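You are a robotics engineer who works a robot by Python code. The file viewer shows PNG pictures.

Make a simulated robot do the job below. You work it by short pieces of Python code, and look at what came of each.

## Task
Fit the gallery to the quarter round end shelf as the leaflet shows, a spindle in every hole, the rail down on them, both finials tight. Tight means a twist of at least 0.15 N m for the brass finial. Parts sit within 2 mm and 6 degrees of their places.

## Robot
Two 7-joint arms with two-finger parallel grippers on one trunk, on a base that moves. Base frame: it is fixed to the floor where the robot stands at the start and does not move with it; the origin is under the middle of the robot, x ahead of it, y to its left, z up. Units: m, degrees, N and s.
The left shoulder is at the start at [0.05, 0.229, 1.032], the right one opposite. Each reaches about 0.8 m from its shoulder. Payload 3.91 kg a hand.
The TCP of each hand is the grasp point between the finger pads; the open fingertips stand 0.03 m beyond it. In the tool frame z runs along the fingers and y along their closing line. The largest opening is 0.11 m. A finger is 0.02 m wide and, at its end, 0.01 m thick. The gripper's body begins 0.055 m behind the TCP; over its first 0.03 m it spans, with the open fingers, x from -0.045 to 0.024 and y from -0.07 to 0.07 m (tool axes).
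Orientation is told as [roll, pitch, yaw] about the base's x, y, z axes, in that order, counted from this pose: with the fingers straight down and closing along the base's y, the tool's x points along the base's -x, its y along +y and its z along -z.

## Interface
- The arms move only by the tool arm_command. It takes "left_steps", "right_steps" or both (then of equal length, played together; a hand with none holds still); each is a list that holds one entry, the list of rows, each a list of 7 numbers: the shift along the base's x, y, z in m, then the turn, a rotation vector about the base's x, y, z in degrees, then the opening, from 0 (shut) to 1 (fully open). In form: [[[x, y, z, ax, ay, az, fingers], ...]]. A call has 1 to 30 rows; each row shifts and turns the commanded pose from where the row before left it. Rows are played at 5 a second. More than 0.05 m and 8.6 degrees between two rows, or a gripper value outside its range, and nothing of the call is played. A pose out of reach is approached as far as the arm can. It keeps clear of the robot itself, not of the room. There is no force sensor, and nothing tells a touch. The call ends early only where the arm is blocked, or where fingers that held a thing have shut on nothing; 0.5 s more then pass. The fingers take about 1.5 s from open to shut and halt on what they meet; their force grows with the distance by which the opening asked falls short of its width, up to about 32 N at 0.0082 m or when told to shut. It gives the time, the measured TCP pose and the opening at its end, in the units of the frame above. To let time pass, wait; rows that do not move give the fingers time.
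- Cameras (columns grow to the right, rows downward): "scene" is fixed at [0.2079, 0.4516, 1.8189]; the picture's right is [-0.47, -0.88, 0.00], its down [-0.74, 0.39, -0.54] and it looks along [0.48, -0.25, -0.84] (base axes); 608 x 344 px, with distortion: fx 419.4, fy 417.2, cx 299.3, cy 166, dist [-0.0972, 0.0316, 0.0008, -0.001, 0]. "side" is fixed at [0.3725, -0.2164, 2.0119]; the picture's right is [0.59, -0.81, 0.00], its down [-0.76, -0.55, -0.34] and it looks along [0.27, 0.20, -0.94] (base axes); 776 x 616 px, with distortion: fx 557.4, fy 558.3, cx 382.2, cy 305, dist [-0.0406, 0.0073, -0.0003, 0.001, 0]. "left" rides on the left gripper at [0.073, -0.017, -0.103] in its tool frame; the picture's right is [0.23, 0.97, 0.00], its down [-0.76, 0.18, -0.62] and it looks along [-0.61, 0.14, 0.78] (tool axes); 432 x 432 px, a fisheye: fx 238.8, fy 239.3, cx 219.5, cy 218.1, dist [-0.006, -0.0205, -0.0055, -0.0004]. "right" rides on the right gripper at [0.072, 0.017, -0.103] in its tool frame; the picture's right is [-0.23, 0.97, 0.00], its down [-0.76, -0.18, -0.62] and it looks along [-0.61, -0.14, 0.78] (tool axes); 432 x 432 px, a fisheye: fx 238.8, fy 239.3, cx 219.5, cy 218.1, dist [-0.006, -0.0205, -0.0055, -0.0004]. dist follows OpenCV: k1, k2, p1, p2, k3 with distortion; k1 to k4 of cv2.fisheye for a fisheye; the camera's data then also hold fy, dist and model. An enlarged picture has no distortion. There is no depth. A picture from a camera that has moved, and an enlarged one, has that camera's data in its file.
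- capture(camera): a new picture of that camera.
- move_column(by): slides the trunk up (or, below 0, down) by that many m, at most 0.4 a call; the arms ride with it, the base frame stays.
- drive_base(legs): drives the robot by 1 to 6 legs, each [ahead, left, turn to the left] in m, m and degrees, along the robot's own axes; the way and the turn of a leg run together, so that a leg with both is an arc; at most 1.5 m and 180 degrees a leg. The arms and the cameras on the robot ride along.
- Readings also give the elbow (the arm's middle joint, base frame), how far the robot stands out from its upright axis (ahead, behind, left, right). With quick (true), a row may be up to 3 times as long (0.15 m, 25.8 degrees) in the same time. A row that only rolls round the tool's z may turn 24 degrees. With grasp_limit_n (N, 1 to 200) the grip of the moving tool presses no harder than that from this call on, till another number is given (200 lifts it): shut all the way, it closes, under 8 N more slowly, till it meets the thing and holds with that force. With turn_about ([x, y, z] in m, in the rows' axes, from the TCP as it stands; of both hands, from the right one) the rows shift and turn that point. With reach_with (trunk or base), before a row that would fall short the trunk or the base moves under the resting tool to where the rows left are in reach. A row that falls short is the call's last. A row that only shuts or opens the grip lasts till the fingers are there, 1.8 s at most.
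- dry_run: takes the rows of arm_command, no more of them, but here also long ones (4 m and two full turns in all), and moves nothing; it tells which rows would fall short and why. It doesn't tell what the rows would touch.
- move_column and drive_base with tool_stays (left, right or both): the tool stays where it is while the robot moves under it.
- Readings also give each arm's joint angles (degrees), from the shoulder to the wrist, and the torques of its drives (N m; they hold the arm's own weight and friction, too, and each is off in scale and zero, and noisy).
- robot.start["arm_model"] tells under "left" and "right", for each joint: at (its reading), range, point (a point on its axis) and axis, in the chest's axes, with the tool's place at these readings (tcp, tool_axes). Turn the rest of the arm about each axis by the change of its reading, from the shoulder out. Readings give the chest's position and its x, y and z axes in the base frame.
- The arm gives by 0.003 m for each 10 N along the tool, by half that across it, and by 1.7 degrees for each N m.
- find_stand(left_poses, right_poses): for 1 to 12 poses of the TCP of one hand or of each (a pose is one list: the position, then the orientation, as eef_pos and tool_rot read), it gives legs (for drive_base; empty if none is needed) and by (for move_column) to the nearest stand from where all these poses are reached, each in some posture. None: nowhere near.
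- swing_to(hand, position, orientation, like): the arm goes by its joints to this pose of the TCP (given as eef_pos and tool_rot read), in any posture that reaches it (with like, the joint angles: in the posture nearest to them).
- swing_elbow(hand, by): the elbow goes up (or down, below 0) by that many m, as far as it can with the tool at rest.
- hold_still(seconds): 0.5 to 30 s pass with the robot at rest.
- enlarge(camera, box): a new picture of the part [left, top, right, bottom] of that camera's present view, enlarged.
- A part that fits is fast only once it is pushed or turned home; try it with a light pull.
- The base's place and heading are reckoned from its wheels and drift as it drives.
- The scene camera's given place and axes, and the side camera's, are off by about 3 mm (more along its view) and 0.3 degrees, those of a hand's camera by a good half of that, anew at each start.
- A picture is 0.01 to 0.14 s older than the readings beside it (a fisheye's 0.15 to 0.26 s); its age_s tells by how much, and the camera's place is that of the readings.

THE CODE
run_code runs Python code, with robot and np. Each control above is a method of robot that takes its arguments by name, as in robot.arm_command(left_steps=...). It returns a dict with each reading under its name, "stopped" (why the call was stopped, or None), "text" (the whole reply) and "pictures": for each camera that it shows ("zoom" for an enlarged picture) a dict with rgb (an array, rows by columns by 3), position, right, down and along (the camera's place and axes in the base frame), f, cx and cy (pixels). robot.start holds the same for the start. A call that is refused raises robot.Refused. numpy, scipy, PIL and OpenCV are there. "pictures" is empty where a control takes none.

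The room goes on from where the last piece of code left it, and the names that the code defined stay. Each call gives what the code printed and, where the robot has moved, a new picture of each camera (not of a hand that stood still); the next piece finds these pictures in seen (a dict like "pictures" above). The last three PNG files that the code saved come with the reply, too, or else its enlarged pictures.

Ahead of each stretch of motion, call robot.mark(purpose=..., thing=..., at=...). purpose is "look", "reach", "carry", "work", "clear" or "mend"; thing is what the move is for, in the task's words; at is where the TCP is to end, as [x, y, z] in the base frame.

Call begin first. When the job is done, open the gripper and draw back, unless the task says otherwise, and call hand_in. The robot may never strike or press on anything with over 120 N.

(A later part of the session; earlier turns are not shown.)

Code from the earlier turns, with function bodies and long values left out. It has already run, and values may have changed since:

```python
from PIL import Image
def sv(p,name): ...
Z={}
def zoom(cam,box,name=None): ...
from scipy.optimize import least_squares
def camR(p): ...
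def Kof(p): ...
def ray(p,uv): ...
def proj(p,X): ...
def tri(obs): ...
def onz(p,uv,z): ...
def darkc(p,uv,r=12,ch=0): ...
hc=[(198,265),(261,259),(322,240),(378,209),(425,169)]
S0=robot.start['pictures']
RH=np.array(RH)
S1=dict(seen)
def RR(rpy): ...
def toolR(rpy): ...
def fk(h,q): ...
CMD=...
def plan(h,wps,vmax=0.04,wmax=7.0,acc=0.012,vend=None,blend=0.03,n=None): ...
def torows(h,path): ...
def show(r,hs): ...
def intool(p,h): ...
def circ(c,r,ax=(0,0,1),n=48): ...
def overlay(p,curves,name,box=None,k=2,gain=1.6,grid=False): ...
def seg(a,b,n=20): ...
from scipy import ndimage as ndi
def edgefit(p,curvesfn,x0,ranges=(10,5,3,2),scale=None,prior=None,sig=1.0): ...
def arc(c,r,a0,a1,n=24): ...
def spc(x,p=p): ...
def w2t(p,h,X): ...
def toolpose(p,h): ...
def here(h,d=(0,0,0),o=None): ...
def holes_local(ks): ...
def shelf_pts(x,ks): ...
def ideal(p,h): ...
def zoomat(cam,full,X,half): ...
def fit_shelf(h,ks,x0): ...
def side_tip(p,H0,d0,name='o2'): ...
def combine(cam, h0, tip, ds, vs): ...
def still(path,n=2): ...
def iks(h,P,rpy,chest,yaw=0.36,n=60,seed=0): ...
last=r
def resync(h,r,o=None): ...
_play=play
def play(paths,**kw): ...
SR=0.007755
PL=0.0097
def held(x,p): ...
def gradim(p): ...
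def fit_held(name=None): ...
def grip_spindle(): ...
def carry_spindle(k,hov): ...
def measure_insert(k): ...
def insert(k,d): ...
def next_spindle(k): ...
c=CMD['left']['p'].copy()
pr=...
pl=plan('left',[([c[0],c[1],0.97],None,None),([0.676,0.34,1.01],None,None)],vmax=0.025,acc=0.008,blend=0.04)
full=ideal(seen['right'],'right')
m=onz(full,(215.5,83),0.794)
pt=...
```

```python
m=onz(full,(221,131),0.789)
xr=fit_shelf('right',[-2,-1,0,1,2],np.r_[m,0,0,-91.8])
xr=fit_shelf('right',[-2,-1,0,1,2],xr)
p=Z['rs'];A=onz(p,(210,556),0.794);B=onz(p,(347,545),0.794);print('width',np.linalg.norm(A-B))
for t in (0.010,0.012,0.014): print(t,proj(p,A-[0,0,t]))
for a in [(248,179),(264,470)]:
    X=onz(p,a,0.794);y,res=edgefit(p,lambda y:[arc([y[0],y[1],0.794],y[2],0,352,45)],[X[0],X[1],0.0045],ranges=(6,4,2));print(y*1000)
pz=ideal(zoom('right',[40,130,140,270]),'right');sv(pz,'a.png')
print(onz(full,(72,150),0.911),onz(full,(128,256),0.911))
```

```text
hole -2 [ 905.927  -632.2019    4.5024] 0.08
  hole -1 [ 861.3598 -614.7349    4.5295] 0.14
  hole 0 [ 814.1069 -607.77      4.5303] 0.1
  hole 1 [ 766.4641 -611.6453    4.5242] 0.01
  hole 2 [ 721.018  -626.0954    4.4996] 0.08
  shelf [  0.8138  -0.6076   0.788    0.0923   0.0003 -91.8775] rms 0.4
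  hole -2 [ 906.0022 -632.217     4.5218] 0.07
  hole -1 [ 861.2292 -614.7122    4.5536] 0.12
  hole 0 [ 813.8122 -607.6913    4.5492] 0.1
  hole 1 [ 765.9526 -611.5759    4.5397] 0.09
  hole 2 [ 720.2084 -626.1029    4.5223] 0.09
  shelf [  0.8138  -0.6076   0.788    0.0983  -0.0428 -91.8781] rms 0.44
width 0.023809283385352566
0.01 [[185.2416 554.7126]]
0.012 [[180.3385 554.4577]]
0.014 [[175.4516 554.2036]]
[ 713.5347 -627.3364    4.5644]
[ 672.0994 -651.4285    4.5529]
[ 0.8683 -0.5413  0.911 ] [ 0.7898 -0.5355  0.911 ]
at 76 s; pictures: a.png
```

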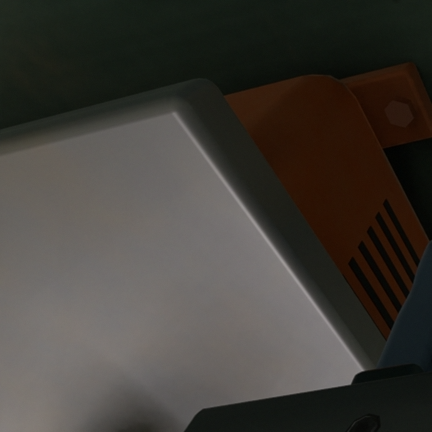

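```python
r=play({'right':still(plan('right',[([0.8138,-0.6072,0.8115],[0,0,-181.88],0.36)],vmax=0.025,acc=0.009,vend=0.006),2)})
xr2=fit_shelf('right',[-1,0,1],xr)
zoom('right',[170,140,270,240],'Rg')
overlay(Z['Rg'],[],'o1',gain=2.2)
```

```text
right pos [0.8156, -0.607, 0.8125] rot [0.2, 0.1, 178.2] open 0.04 err mm [1.8 0.2 1. ] q [107.8, 63.2, -125.0, 65.7, -74.8, 76.1, 0.7] tau [11.27, -2.08, 5.93, -0.77, 0.18, -0.06, -0.05] elbow [0.5196, -0.5815, 1.066]
t 77.8 stopped None chest [0.3162, -0.0855, 1.0323]
  hole -1 [ 860.4666 -615.0635    4.4922] 0.2
  hole 0 [ 813.3055 -608.068     4.558 ] 0.1
  hole 1 [ 765.5978 -611.8268    4.551 ] 0.11
  shelf [  0.8127  -0.6079   0.787   -0.139   -0.031  -91.9288] rms 0.31
at 78 s; pictures: scene, right, side, Rg.png, o1.png
```

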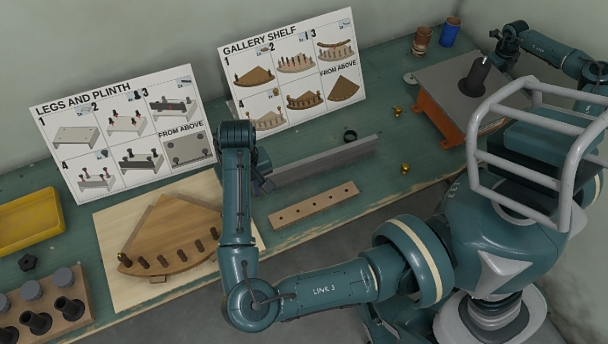

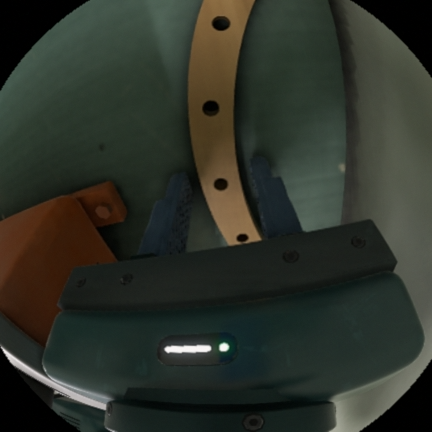

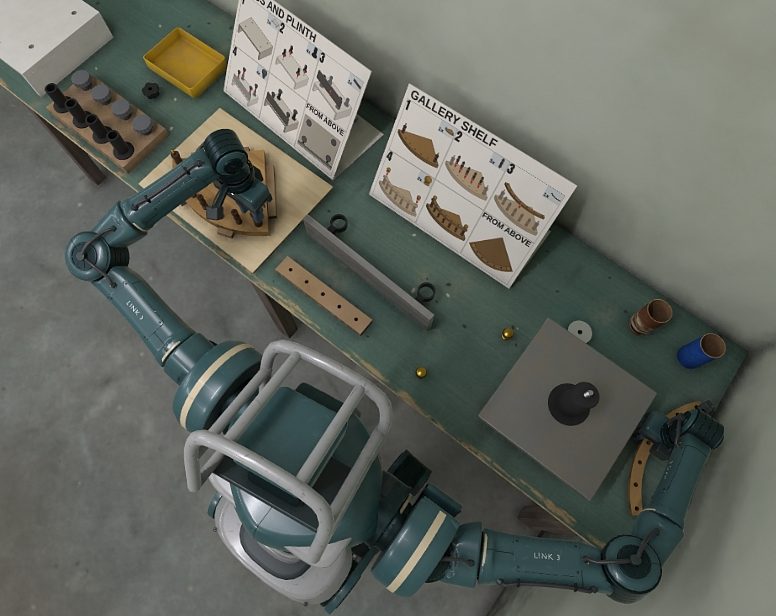

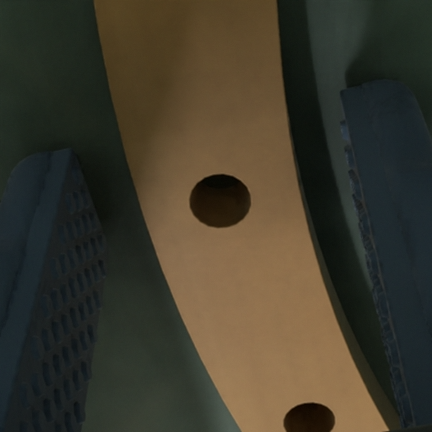

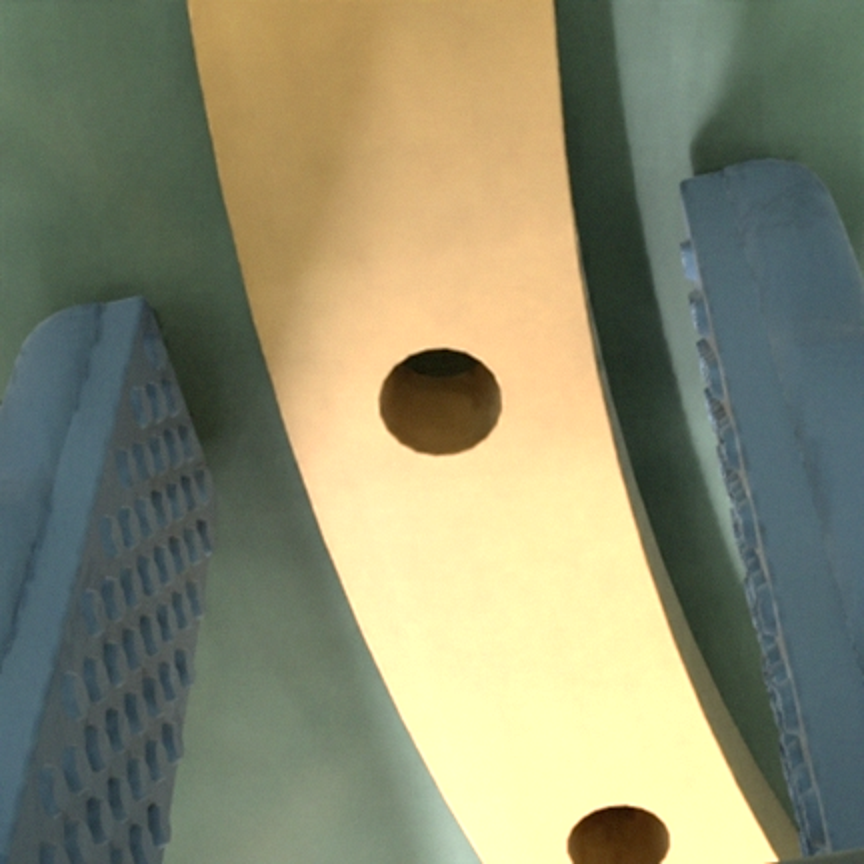

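```python
r=play({'right':[here('right',(-0.0007,-0.0002,-0.0025),0.33),here('right',(-0.0008,-0.0002,-0.004),0.28),here('right',(-0.0008,-0.0002,-0.004),0.0)]})
xr3=fit_shelf('right',[-1,0,1],xr2);print(xr3[:3]-CMD['right']['p'])
c=CMD['right']['p'].copy()
pr=plan('right',[([c[0],c[1],0.86],None,None),([0.80,-0.598,1.08],None,None),([0.73,-0.42,1.115],[0,0,-145],None),([0.69,-0.19,1.11],[0,0,-105],None),([0.688,0.0,0.98],[0,0,-92.3],None)],vmax=0.045,acc=0.01,vend=0.012,blend=0.06)
print(len(pr));_play({'right':pr},dry=True)
```

```text
right pos [0.814, -0.6058, 0.8108] rot [0.0, 0.1, 178.2] open 0.0239 err mm [1.  1.6 3.3] q [107.4, 63.2, -124.9, 65.5, -74.5, 75.9, 0.6] tau [8.65, -1.02, 4.06, -0.29, 0.2, 0.11, -0.06] elbow [0.5211, -0.5803, 1.0669]
t 78.8 stopped None chest [0.316, -0.0851, 1.0323]
  hole -1 [ 859.9148 -614.6754    4.4794] 0.21
  hole 0 [ 813.0841 -607.5043    4.5341] 0.1
  hole 1 [ 765.8138 -611.0414    4.4825] 0.22
  shelf [  0.8121  -0.6072   0.7854  -0.123   -0.0304 -92.2083] rms 0.35
[-0.0009  0.0002 -0.0221]
26
every row is in reach
at 79 s; pictures: scene, right, side, 192_zoom.png, 193_zoom.png, 194_zoom.png
```

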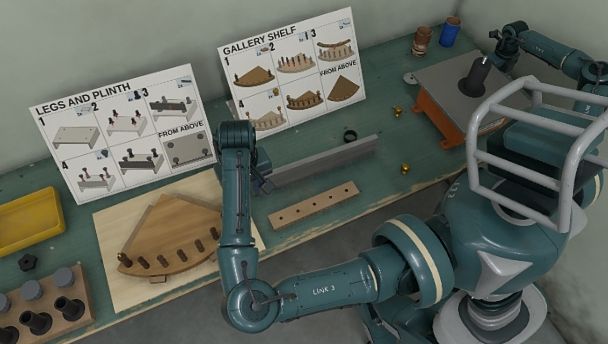

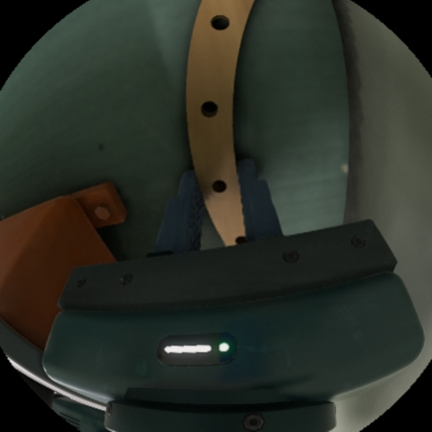

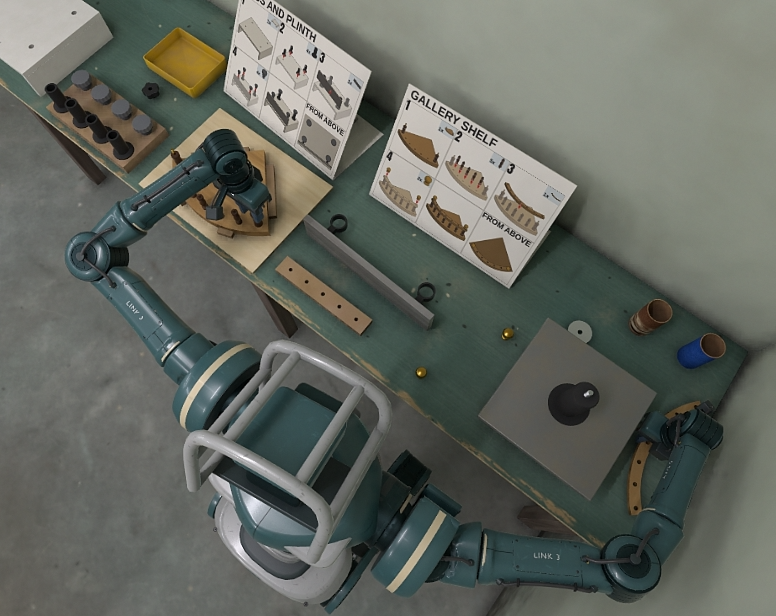

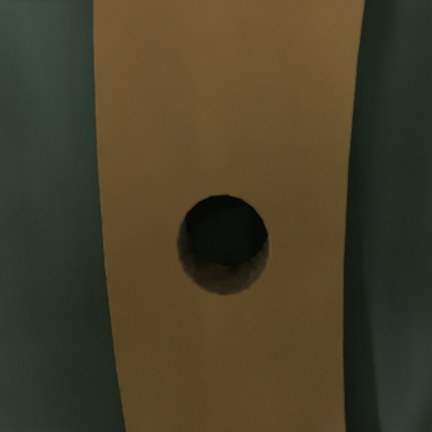

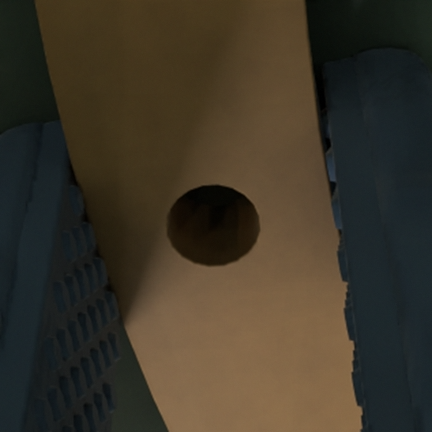

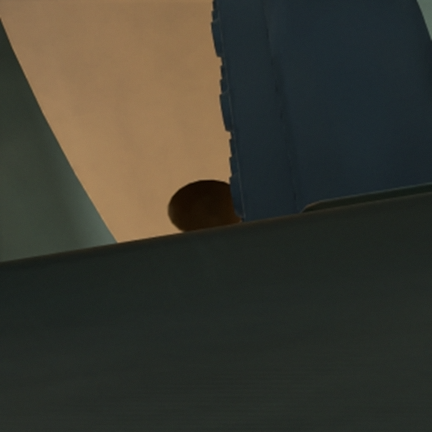

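```python
robot.mark(purpose='carry',thing='rail',at=[0.672,0.537,0.891])
r=play({'right':pr})
full=ideal(robot.capture(camera='right')['pictures']['right'],'right')
xr4=fit_shelf('right',[-2,-1,0],np.r_[CMD['right']['p']+[0,-0.001,-0.022],0,0,-2.5]);print(xr4[:3]-CMD['right']['p'])
zoom('side',[300,210,470,350],'a')
```

```text
right pos [0.6865, 0.0019, 0.9819] rot [-0.1, 0.1, -92.6] open 0.0239 err mm [-1.5  1.9  1.9] q [122.5, 0.6, -100.2, 87.5, -56.7, 82.9, -4.9] tau [11.82, 6.09, 6.05, -2.23, 0.07, -0.17, -0.01] elbow [0.6348, -0.2949, 1.1953]
t 84.4 stopped None chest [0.3155, -0.0845, 1.0321]
  hole -2 [713.4314  90.956    4.5848] 0.18
  hole -1 [696.1257  47.8964   3.2788] 0.63
  hole 0 [687.9517  -0.6945   4.5571] 0.17
  shelf [ 0.6882  0.      0.959  -3.5351  0.6196 -2.4795] rms 4.18
[ 0.0002  0.     -0.021 ]
at 84 s; pictures: scene, right, side, a.png
```

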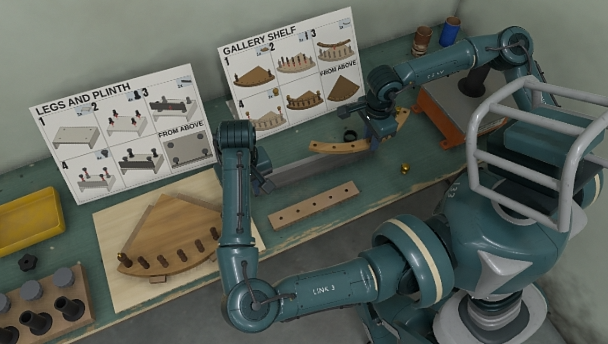

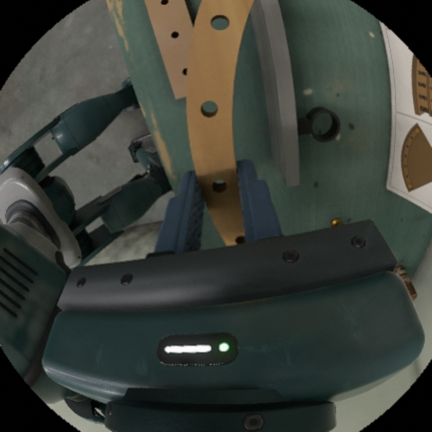

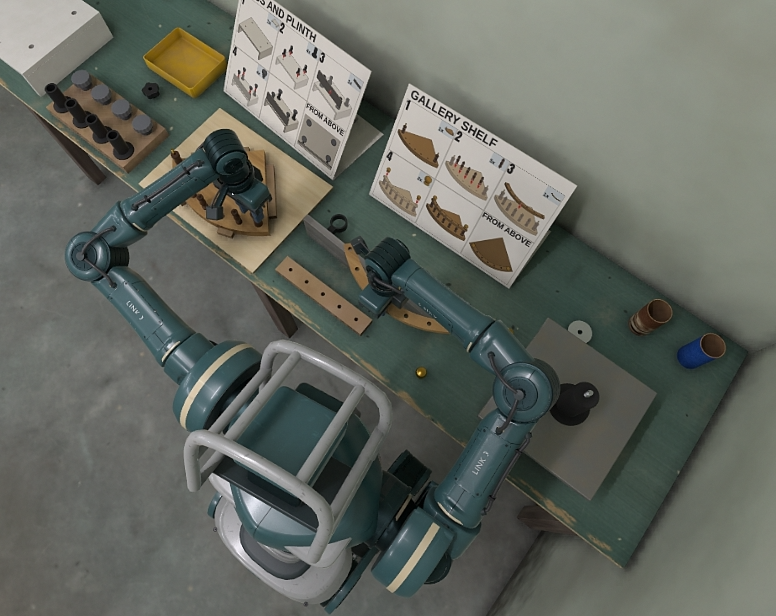

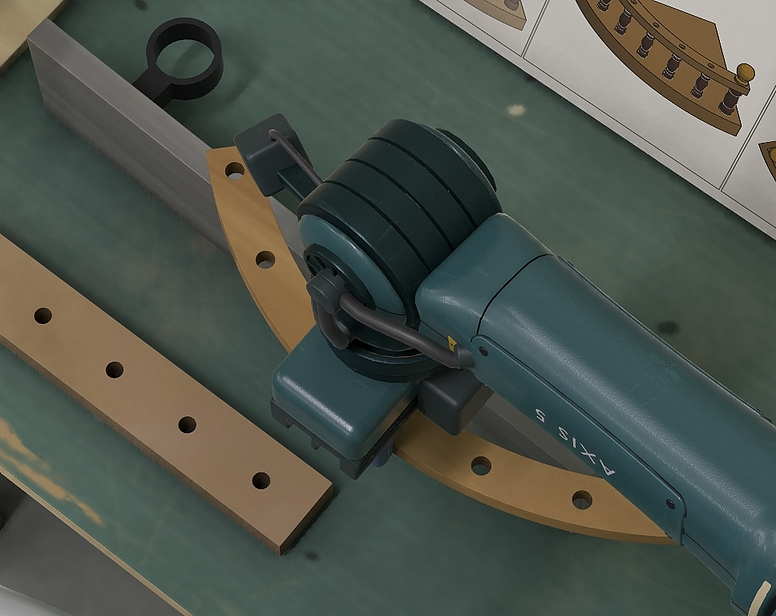

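```python
r0=last
r=robot.drive_base(legs=[[-0.039,0.535,0]]);print(r['text']);last=r
resync('left',r);resync('right',r)
zoom('scene',[110,200,245,290],'a')
zoom('left',[20,90,170,240],'b')
```

```text
clock: 89.6
left_eef_pos: [0.6264, 0.881, 1.0093]
left_tool_rot: [0.0, 0.0, 0.9]
left_opening: 0.0274
left_joint angles: [-24.3, 104.1, 46.1, 104.3, 108.4, -106.6, 24.8]
left_joint torques: [8.49, 13.65, 4.84, -1.6, 0.04, -0.03, 0.0]
left_elbow: [0.3568, 0.9812, 1.1061]
right_eef_pos: [0.6405, 0.5425, 0.9815]
right_tool_rot: [-0.2, 0.2, -92.0]
right_opening: 0.0239
right_joint angles: [122.5, 0.6, -100.2, 87.5, -56.7, 82.9, -4.9]
right_joint torques: [11.9, 5.87, 5.93, -2.03, 0.12, -0.22, -0.03]
right_elbow: [0.5899, 0.2472, 1.1951]
trunk travel left (down, up): [-0.252, 0.251]
robot x, y, heading: [0.2682, 0.4536, 1.4]
stands out: [0.43, 0.295, 0.591, 0.295]
chest position: [0.2703, 0.4509, 1.0325]
chest axes: [[0.9997, 0.0248, 0.0], [-0.0248, 0.9997, 0.0004], [0.0, -0.0004, 1.0]]
left [0.6259 0.881  1.0096] [-0.0312 -0.0051  0.8687]
right [0.6403 0.5419 0.9813] [ -0.1418   0.227  -91.9435]
at 90 s; pictures: scene, right, left, side, a.png, b.png
```

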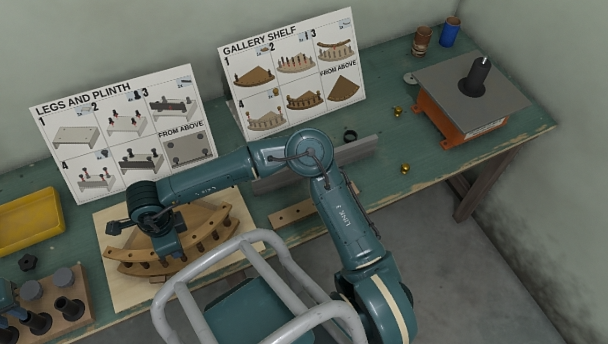

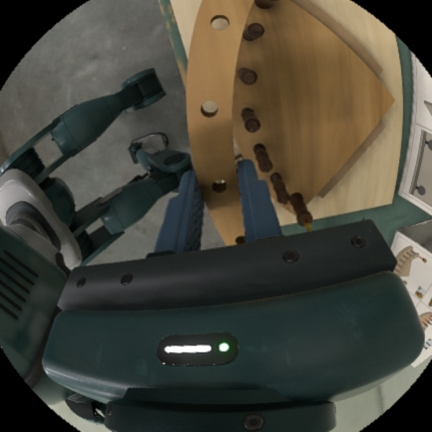

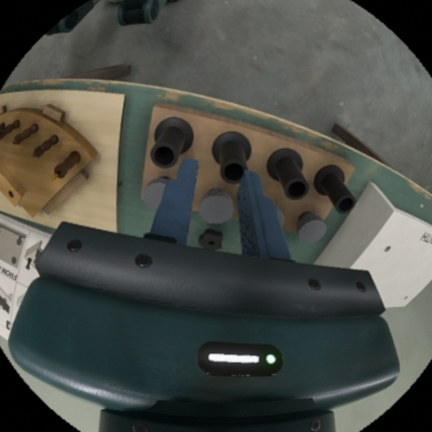

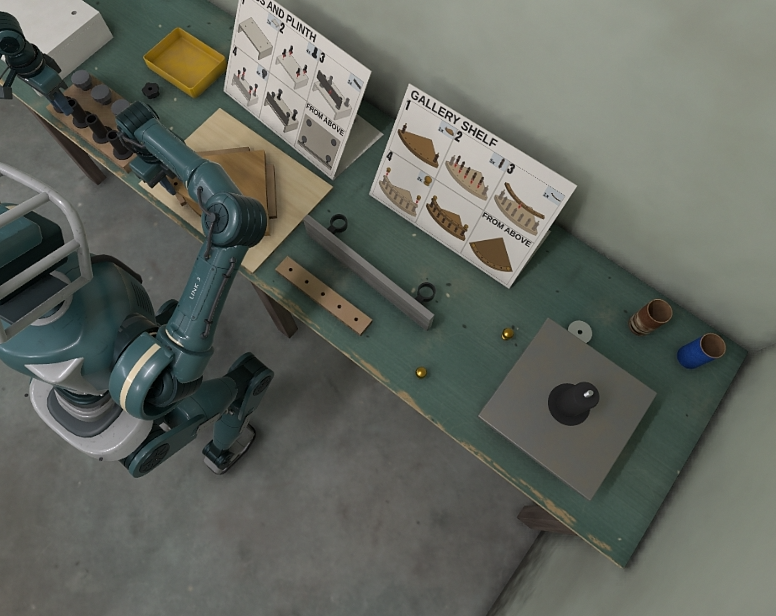

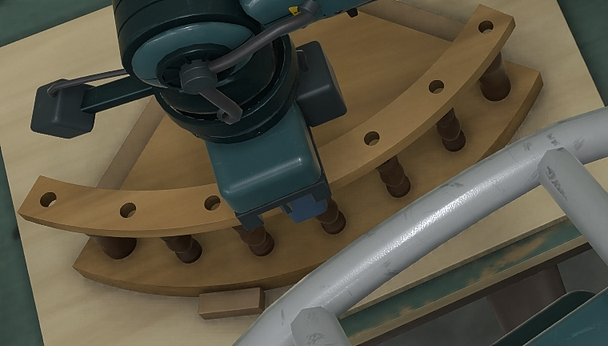

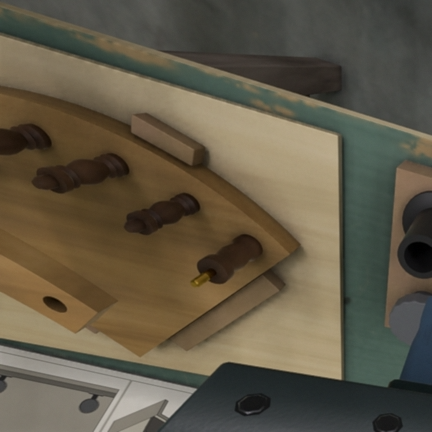

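```python
r=robot.hold_still(seconds=0.5);last=r;resync('left',r);resync('right',r)
full=ideal(robot.capture(camera='right')['pictures']['right'],'right')
def pnp(obs,x0,tw=0.3,zw=0.003):
    # obs: (picture, uv, k, dz)
    def f(x):
        rr=[]
        for p,uv,k,dz in obs:
            X=RR(x[3:6]).apply(holes_local([k])[0]+[0,0,dz])+x[:3]
            o,d=ray(p,uv);v=X-o;n=np.linalg.norm(v);rr+=list((v-d*n)/0.00007)
        return np.r_[rr,x[3]/tw,x[4]/tw,(x[2]-x0[2])/zw]
    o=least_squares(f,x0,x_scale=[1e-3]*3+[0.1]*3,loss='soft_l1');print('  pose',o.x[:3]*1000,o.x[3:],'res mm',(np.linalg.norm(o.fun[:-3].reshape(-1,3),axis=1)*0.07).round(2))
    return o.x
def coarse(p,cv,x0,rng,step):
    G=np.sqrt(gradim(p));best=(-1,None)
    for dx in np.arange(-rng,rng+1e-9,step):
        for dy in np.arange(-rng,rng+1e-9,step):
            y=np.array(x0[:2])+[dx,dy];u=proj(p,np.vstack(cv(y)));s=ndi.map_coordinates(G,[u[:,1],u[:,0]],order=1).mean()
            if s>best[0]: best=(s,y)
    return best[1]
def montage(names,out,cols=3):
    ims=[Image.open(n+'.png') for n in names];w=max(i.width for i in ims);h=max(i.height for i in ims)
    M=Image.new('RGB',(w*min(cols,len(ims)),h*((len(ims)+cols-1)//cols)))
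    for j,i in enumerate(ims): M.paste(i,(w*(j%cols),h*(j//cols)))
    import os
    for n in names: os.remove(n+'.png')
    M.save(out+'.png')
ZT=0.858;obsS=[];nm=[]
for k,a in zip([-2,-1,0,1],[(256,30),(249,77),(252,125),(265,165)]):
    X=onz(full,a,ZT);p=ideal(zoomat('right',full,X,30),'right')
    an=np.degrees(np.arctan2(p['position'][1]-X[1],p['position'][0]-X[0]))
    cv=lambda y:[arc([y[0],y[1],ZT],SR,an-(150 if k>=0 else 175),an+(150 if k>=0 else 175),48),arc([y[0],y[1],ZT],0.00398,an-80,an+80,16),arc([y[0],y[1],ZT+PL],0.00265,0,345,16)]
    y,res=edgefit(p,cv,coarse(p,cv,X,0.003,0.0005),ranges=(4,3,2));print(k,y*1000,res)
    obsS.append((p,proj(p,np.r_[y,ZT])[0],k,0));u=obsS[-1][1].astype(int)
    overlay(p,cv(y),'t%d'%(k+3),box=[u[0]-90,u[1]-90,u[0]+90,u[1]+90],k=2,gain=2);nm.append('t%d'%(k+3))
montage(nm,'o1',2)
xS=pnp(obsS,np.array([0.672,0.54,ZT,0,0,-2.]))
def rail_obs(cam,full,x0,ks,half,name,rng=0.002,idl=True):
    obs=[];nm=[]
    for k,X in zip(ks,shelf_pts(x0,ks)):
        p=zoomat(cam,full,X,half)
        if cam in CMD: p=ideal(p,cam)
        cv=lambda y:[arc([y[0],y[1],X[2]],0.00455,0,352,45)]
        q=dict(p);u=proj(p,arc(X,0.008,0,350,36));bg=np.median(ndi.map_coordinates(p['rgb'][:,:,0].astype(float),[u[:,1],u[:,0]],order=1))
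        y,res=edgefit(q,cv,coarse(p,cv,X,rng,0.00025) if rng else X[:2],ranges=(3,2,1.5));print(' ',cam,k,y*1000,round(res,2))
        obs.append((p,proj(p,np.r_[y,X[2]])[0],k,0));u=obs[-1][1].astype(int);s=int(np.ptp(proj(p,cv(y)[0]),axis=0).max()*0.9)
        overlay(p,cv(y),'t%d'%(k+3),box=[u[0]-s,u[1]-s,u[0]+s,u[1]+s],k=140/s,gain=1.5);nm.append('t%d'%(k+3))
    montage(nm,name);return obs
def rail_from_tool():
    R=CMD['right']['R'];return np.r_[CMD['right']['p']+R.apply(RT_p),(R*RT_R).as_euler('xyz',degrees=True)]
Rg=RR([0,0,-181.88]);RT_p=Rg.inv().apply([-0.0009,0.0002,-0.0221]);RT_R=Rg.inv()*RR(xr3[3:])
x0=rail_from_tool();print(x0)
obsR=rail_obs('right',full,x0,[-2,-1,0,1],30,'o2',rng=0.0005)
xR=pnp(obsR,x0)
```

```text
left [0.6259 0.8813 1.0094] [-0.0348 -0.0045  0.8689]
right [0.6403 0.5423 0.9812] [ -0.1447   0.2199 -91.9431]
-2 [698.1931 635.648 ] 0.20159862191048739
-1 [680.9374 591.202 ] 0.17986205352647
0 [673.7595 543.7867] 0.1599300943776433
1 [678.4878 496.0503] 0.12636529391088175
  pose [674.2923 543.4932 857.0486] [-0.2097 -0.0076 -1.5463] res mm [0.05 0.06 0.47 0.08]
[ 0.6401  0.5415  0.9591  0.096   0.1155 -2.271 ]
  right -2 [665.2493 633.5157] 0.34
  right -1 [647.4566 588.89  ] 0.32
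  right 0 [640.2428 541.5426] 0.27
  right 1 [643.7891 493.6212] 0.16
  pose [640.1653 541.4526 958.9587] [ 0.0701 -0.0486 -2.1752] res mm [0.03 0.05 0.07 0.04]
at 90 s; pictures: scene, side, o1.png, o2.png
```

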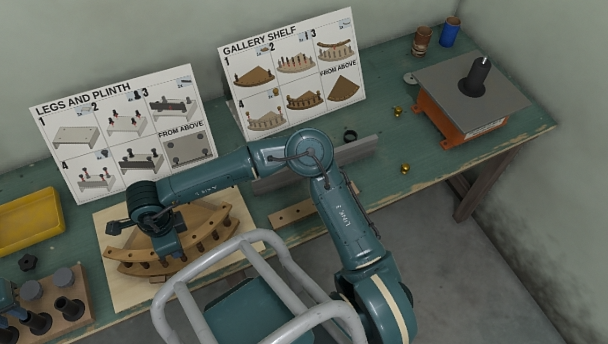

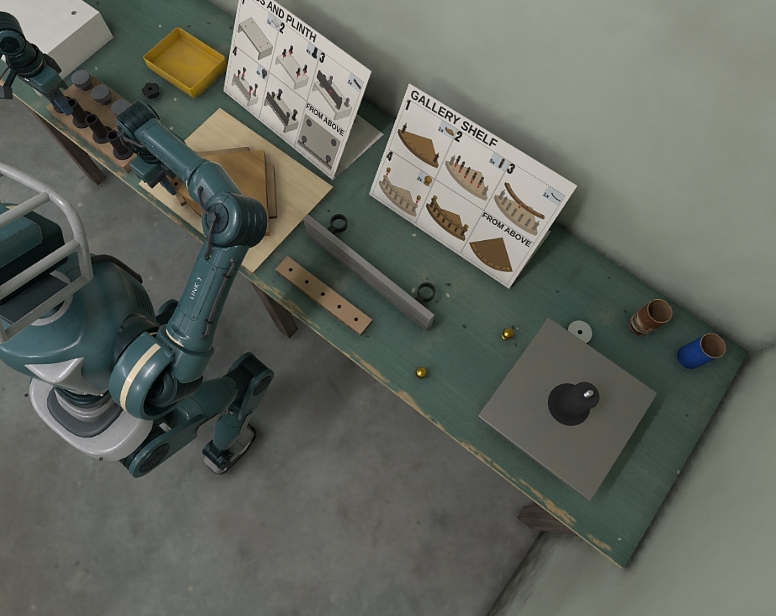

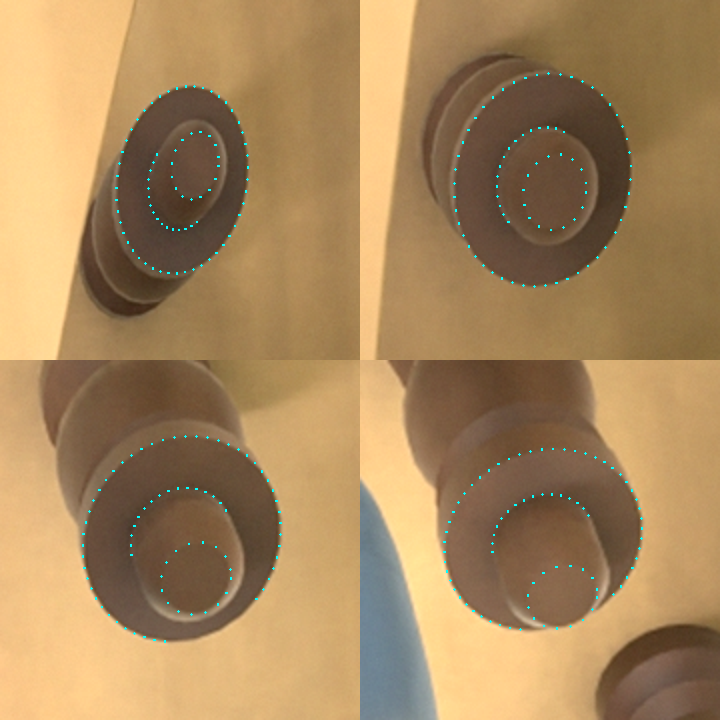

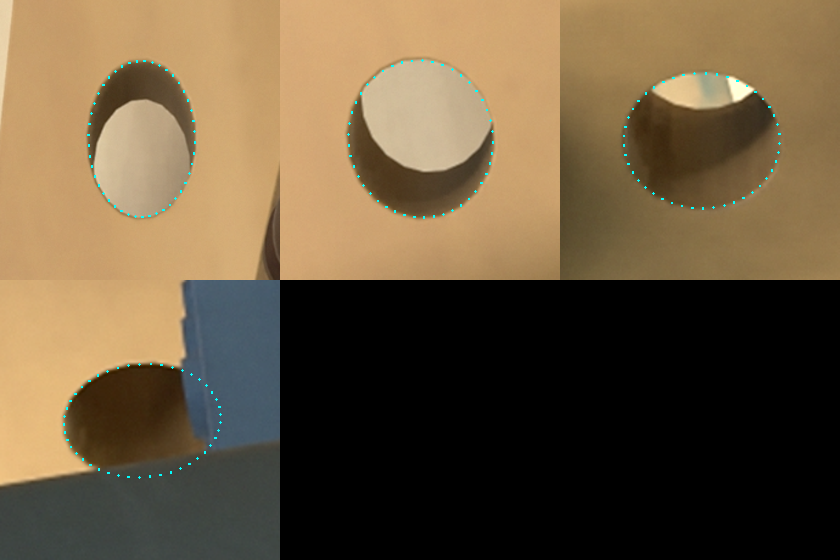

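```python
p=Z['shelf_scene'];obs=[]
for k,b in zip([-2,-1,0,1,2],hc):
    X=onz(p,b,0.811);y,res=edgefit(p,lambda y:[arc([y[0],y[1],0.811],0.00422,0,352,45)],X[:2],ranges=(2,1.5),sig=0.6);obs.append((p,proj(p,np.r_[y,0.811])[0],k,0))
xSs=pnp(obs,np.array([0.672,0.535,0.811,0,0,-2.3]),tw=0.1,zw=0.0003)
p=zoom('scene',[110,200,245,290]);obs=[(p,a,k,0) for k,a in zip([-3,-2,-1,1,2,3],[(48,199),(127,209),(212,203),(372,138),(436,86),(486,26)])]
x0=pnp(obs,np.array([0.64,0.535,0.9625,0,0,-2.9]),tw=0.1,zw=0.001)
obsRs=rail_obs('scene',S0['scene'],x0,[-3,-2,-1,1,2,3],25,'o2',rng=0.0005)
xRs=pnp(obsRs,x0,tw=0.3,zw=0.002)
print('scene: need',(xSs[:3]+[0,0,0.062]-xRs[:3])*1000,xSs[3:]-xRs[3:])
```

```text
pose [671.2691 535.4532 811.1245] [ 0.0168  0.0255 -2.3699] res mm [0.07 0.04 0.05 0.03 0.09]
  pose [636.2931 533.1181 965.6185] [-0.097   0.0284 -3.082 ] res mm [0.1  0.62 0.14 0.13 0.24 0.11]
  scene -3 [690.9625 663.7159] 0.08
  scene -2 [663.1034 624.7365] 0.07
  scene -1 [644.6787 580.5267] 0.07
  scene 1 [639.3467 485.3721] 0.08
  scene 2 [652.9055 439.4627] 0.05
  scene 3 [676.2404 397.8671] 0.09
  pose [637.3074 533.3652 964.1792] [ 0.1802  0.7426 -3.0146] res mm [0.05 0.05 0.05 0.03 0.05 0.04]
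scene: need [ 33.9618   2.088  -91.0546] [-0.1635 -0.7171  0.6447]
at 90 s; pictures: o2.png
```

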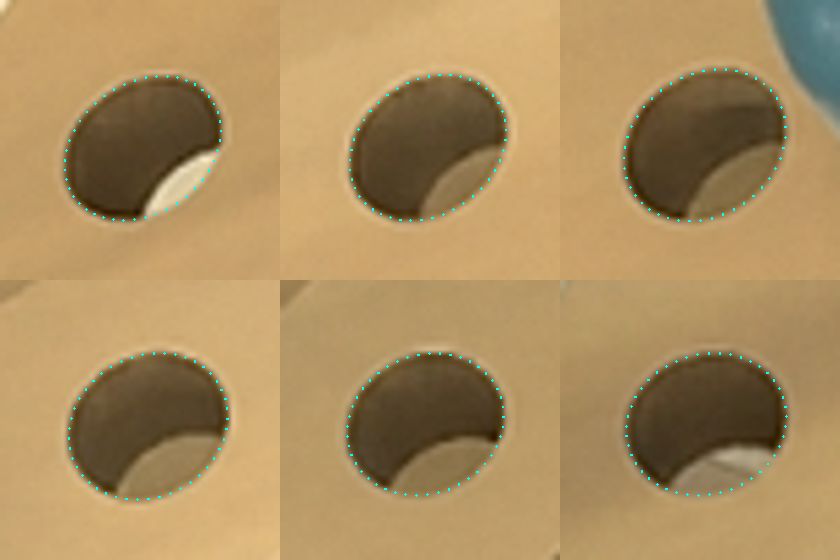

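```python
c=CMD['right']['p'].copy();Rn=RR([-0.15,-0.25,0.64])*CMD['right']['R']
r=play({'right':still(plan('right',[(c+[0.034,0.0023,-0.04],Rn,None),(c+[0.034,0.0023,-0.065],None,None)],vmax=0.02,acc=0.008,vend=0.005),2)})
def scene_rail(dz,name='o2'):
    x0=np.r_[xSs[:3]+[0,0,0.062+dz],0,0,xSs[5]]
    obs=rail_obs('scene',S0['scene'],x0,[-3,-2,-1,1,2,3],25,name,rng=0.002)
    x=pnp(obs,x0,tw=0.3,zw=0.002);print('scene: need',(xSs[:3]+[0,0,0.062]-x[:3])*1000,xSs[3:]-x[3:]);return obs,x
obs,x=scene_rail(0.0255)
zoom('left',[20,115,110,205],'Lr')
zoom('right',[179,78,239,138],'Rr')
```

```text
right pos [0.6746, 0.5452, 0.9151] rot [0.3, 0.0, -91.3] open 0.0239 err mm [ 0.3  0.6 -1.1] q [115.3, -1.2, -105.7, 84.5, -63.0, 77.8, -8.0] tau [13.3, 5.27, 6.34, -1.67, 0.16, -0.09, -0.03] elbow [0.6061, 0.2568, 1.1602]
t 92.0 stopped None chest [0.2702, 0.4513, 1.0325]
  scene -3 [723.9968 666.0618] 0.02
  scene -2 [696.5686 626.7907] 0.07
  scene -1 [678.5941 582.4203] 0.09
  scene 1 [674.4194 487.1068] 0.1
  scene 2 [688.5977 441.2352] 0.06
  scene 3 [712.6803 399.7146] 0.06
  pose [671.1074 535.0046 898.5137] [-0.0701  0.3369 -2.4864] res mm [0.07 0.07 0.05 0.04 0.02 0.02]
scene: need [  0.1618   0.4487 -25.3892] [ 0.0869 -0.3114  0.1165]
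at 92 s; pictures: scene, right, side, o2.png, Lr.png, Rr.png
```

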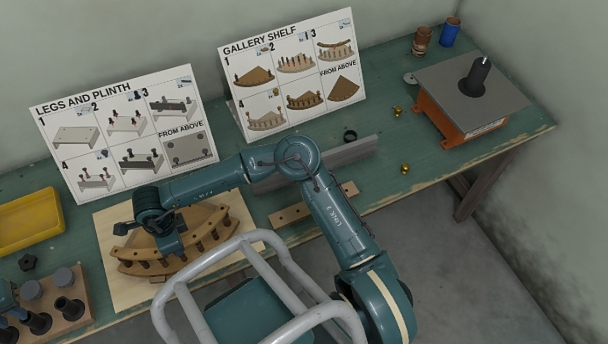

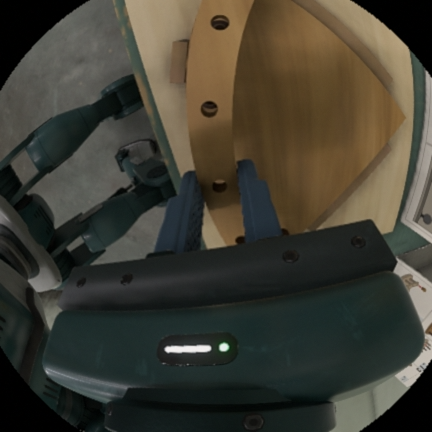

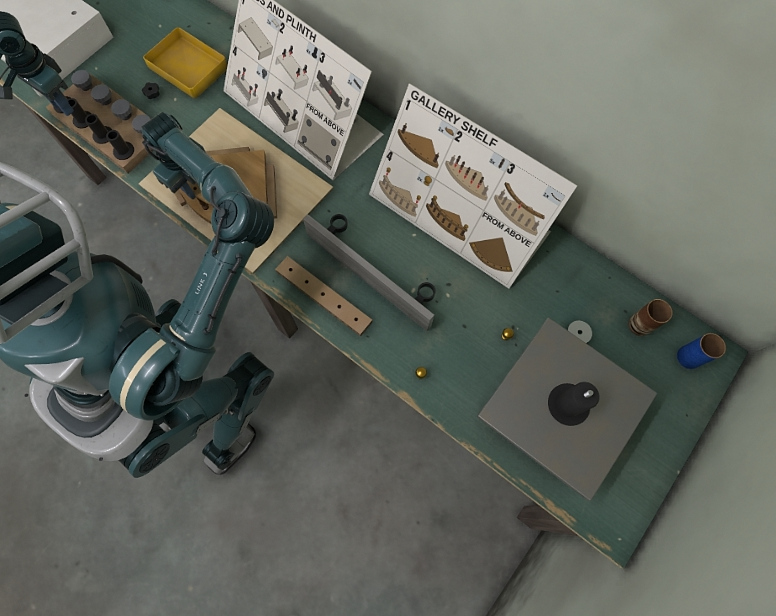

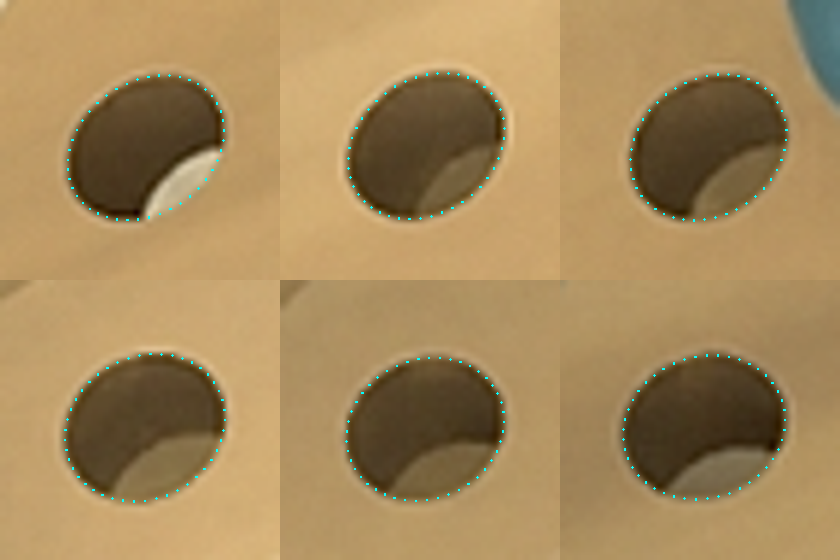

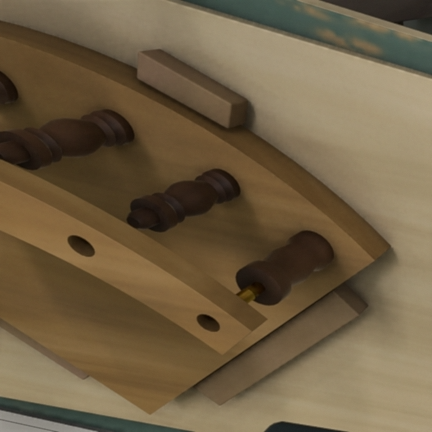

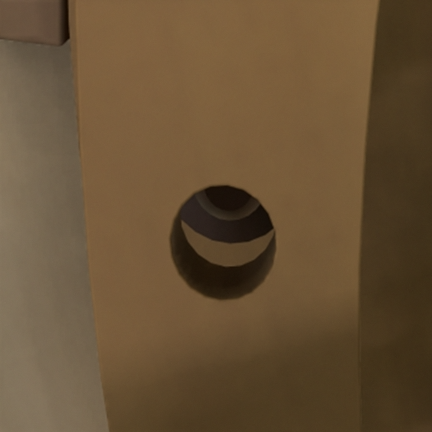

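```python
x0=rail_from_tool();full=ideal(robot.capture(camera='right')['pictures']['right'],'right');nm=[]
for k in (-2,-1):
    X=shelf_pts(x0,[k])[0];p=ideal(zoomat('right',full,X,30),'right');u=proj(p,X)[0].astype(int);C=X-[0,0,0.012+0.0252]
    overlay(p,[circ(X,0.00455,n=30),circ(C,SR,n=50),circ(C+[0,0,PL],0.00265,n=20),circ(C+[0,0,PL-0.0026],0.00398,n=26)],'t%d'%(k+3),box=[u[0]-75,u[1]-90,u[0]+75,u[1]+90],k=3.3,gain=3);nm.append('t%d'%(k+3))
montage(nm,'o1')
```

```text
at 92 s; pictures: o1.png
```

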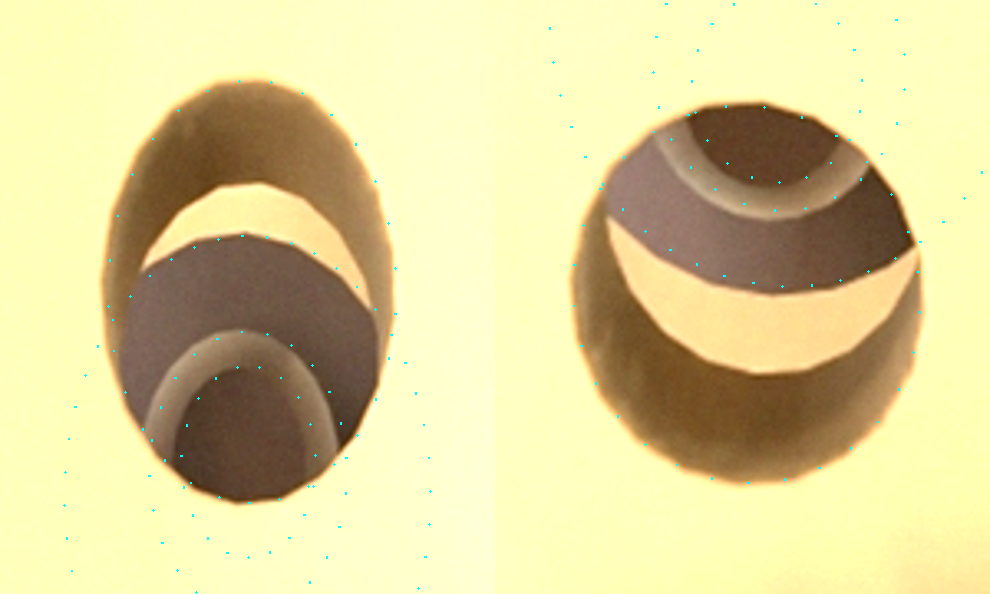

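```python
c=CMD['right']['p'].copy();Rn=RR([0,-0.1,0.1])*CMD['right']['R'];z0=last['right_eef_pos'][2]
r=play({'right':[(c+[0,0.0002,-z/1000],Rn,0) for z in (2.5,6,10,13.5,16,18.5,21)]})
moved=z0-r['right_eef_pos'][2];print(moved)
if moved>0.0185:
    robot.mark(purpose='work',thing='rail',at=list(map(float,c-[0,0,0.0253])))
    r=play({'right':still([(c+[0,0.0002,-z/1000],Rn,0) for z in (24,27,29.5)],1)})
obs,x=scene_rail(0.0)
zoom('left',[20,115,110,205],'Lr')
zoom('right',[179,78,239,138],'Rr')
```

```text
right pos [0.6737, 0.5452, 0.8965] rot [0.3, 0.0, -91.3] open 0.0239 err mm [-0.6  0.4  1.3] q [113.6, -1.5, -107.0, 85.4, -64.6, 75.8, -7.2] tau [13.04, 5.26, 6.08, -1.36, 0.09, -0.15, 0.02] elbow [0.6103, 0.2569, 1.1522]
t 93.7 stopped None chest [0.2703, 0.4513, 1.0325]
0.01860000000000006
right pos [0.6745, 0.5447, 0.8914] rot [0.3, 0.0, -91.5] open 0.0239 err mm [ 0.2 -0.1  4.7] q [113.1, -1.6, -107.4, 85.5, -65.0, 75.3, -7.0] tau [10.39, 3.6, 4.4, -0.96, 0.09, -0.22, -0.03] elbow [0.6113, 0.2564, 1.1491]
t 94.5 stopped None chest [0.2698, 0.4512, 1.0327]
  scene -3 [724.4283 666.712 ] 0.1
  scene -2 [696.8367 627.3996] 0.01
  scene -1 [678.7482 582.9106] 0.08
  scene 1 [674.4233 487.4887] 0.07
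  scene 2 [688.5503 441.5446] 0.0
  scene 3 [712.5252 399.9658] 0.09
  pose [670.5917 535.3389 874.2147] [ 0.0617  0.3352 -2.5254] res mm [0.06 0.04 0.03 0.03 0.04 0.04]
scene: need [ 0.6775  0.1143 -1.0901] [-0.0449 -0.3097  0.1555]
at 95 s; pictures: scene, right, side, o2.png, Lr.png, Rr.png
```

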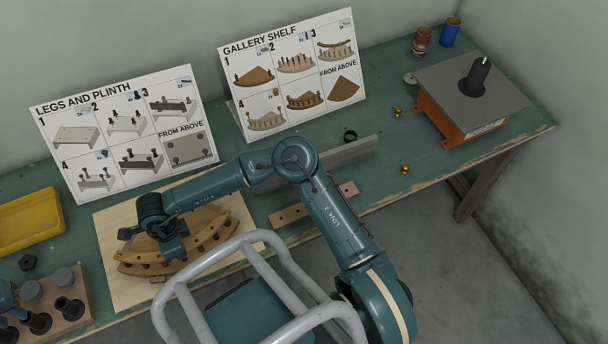

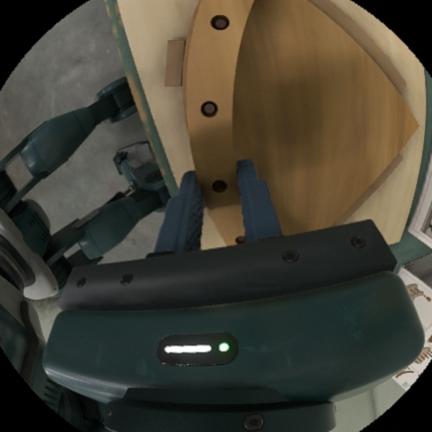

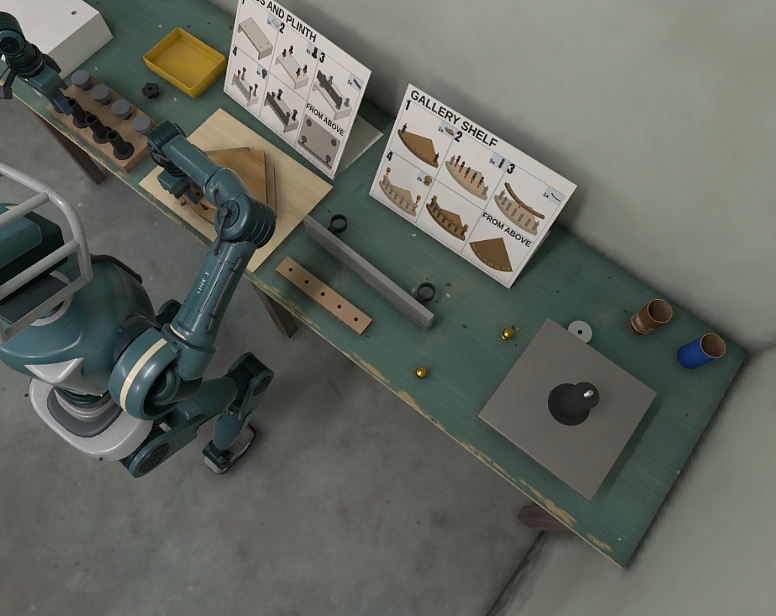

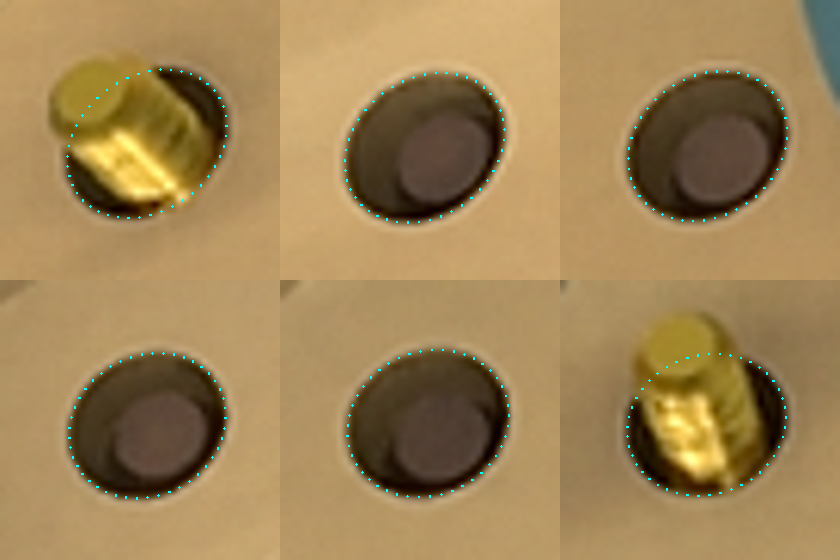

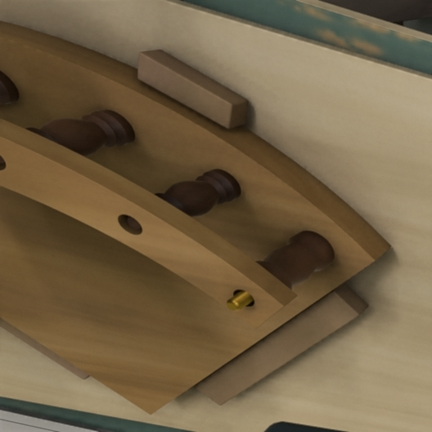

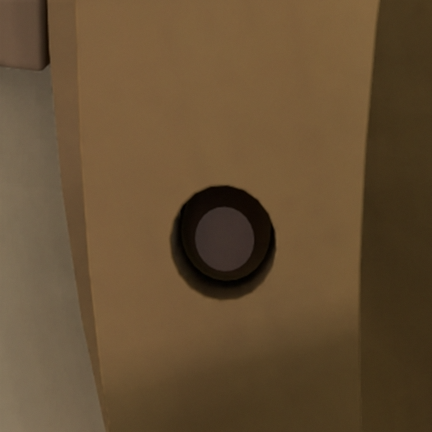

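```python
xRail=rail_from_tool();xRail[2]+=0.0047;print(xRail,shelf_pts(xRail,[-3,3]))
c=CMD['right']['p'].copy()
wp=[([c[0],c[1],0.965],None,0.42),([0.668,0.34,0.96],[0,0,-82],None),([0.656,-0.118,0.92],[0,0,-60],None),([0.656,-0.118,0.865],None,0.42)]
t=robot.dry_run(right_steps=[torows('right',plan('right',wp+[([0.656,-0.118,0.82],None,None)],vmax=0.045,acc=0.01,vend=0.008,blend=0.04))])['text'];print(t);assert 'every row' in t
robot.mark(purpose='clear',thing='rail',at=[float(c[0]),float(c[1]),0.96])
play({'right':[here('right',(0,0,0.003),0.2),here('right',(0,0,0.003),0.38)]},quiet=True)
robot.mark(purpose='reach',thing='finial',at=[0.656,-0.118,0.82])
r=play({'right':still(plan('right',wp,vmax=0.045,acc=0.01,vend=0.008,blend=0.04),2)})
p=zoom('right',[184,115,254,185],'F1');overlay(p,[],'o1',gain=1.6,grid=20)
zoom('scene',[110,200,245,290],'a')
```

```text
[ 0.6742  0.5439  0.8693 -0.0411 -0.2402 -1.5313] [[0.7253 0.6759 0.8694]
 [0.7182 0.4093 0.8696]]
every row is in reach
right pos [0.6553, -0.1163, 0.8636] rot [-0.1, 0.2, -60.1] open 0.0448 err mm [-0.7  1.7 -1.4] q [112.8, 89.1, -109.2, 85.6, -89.9, 93.7, -122.0] tau [5.95, -2.71, 6.8, 1.31, 0.14, -0.11, -0.04] elbow [0.3597, -0.0859, 1.0344]
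t 100.3 stopped None chest [0.2702, 0.4513, 1.0324]
at 100 s; pictures: scene, right, side, F1.png, o1.png, a.png
```

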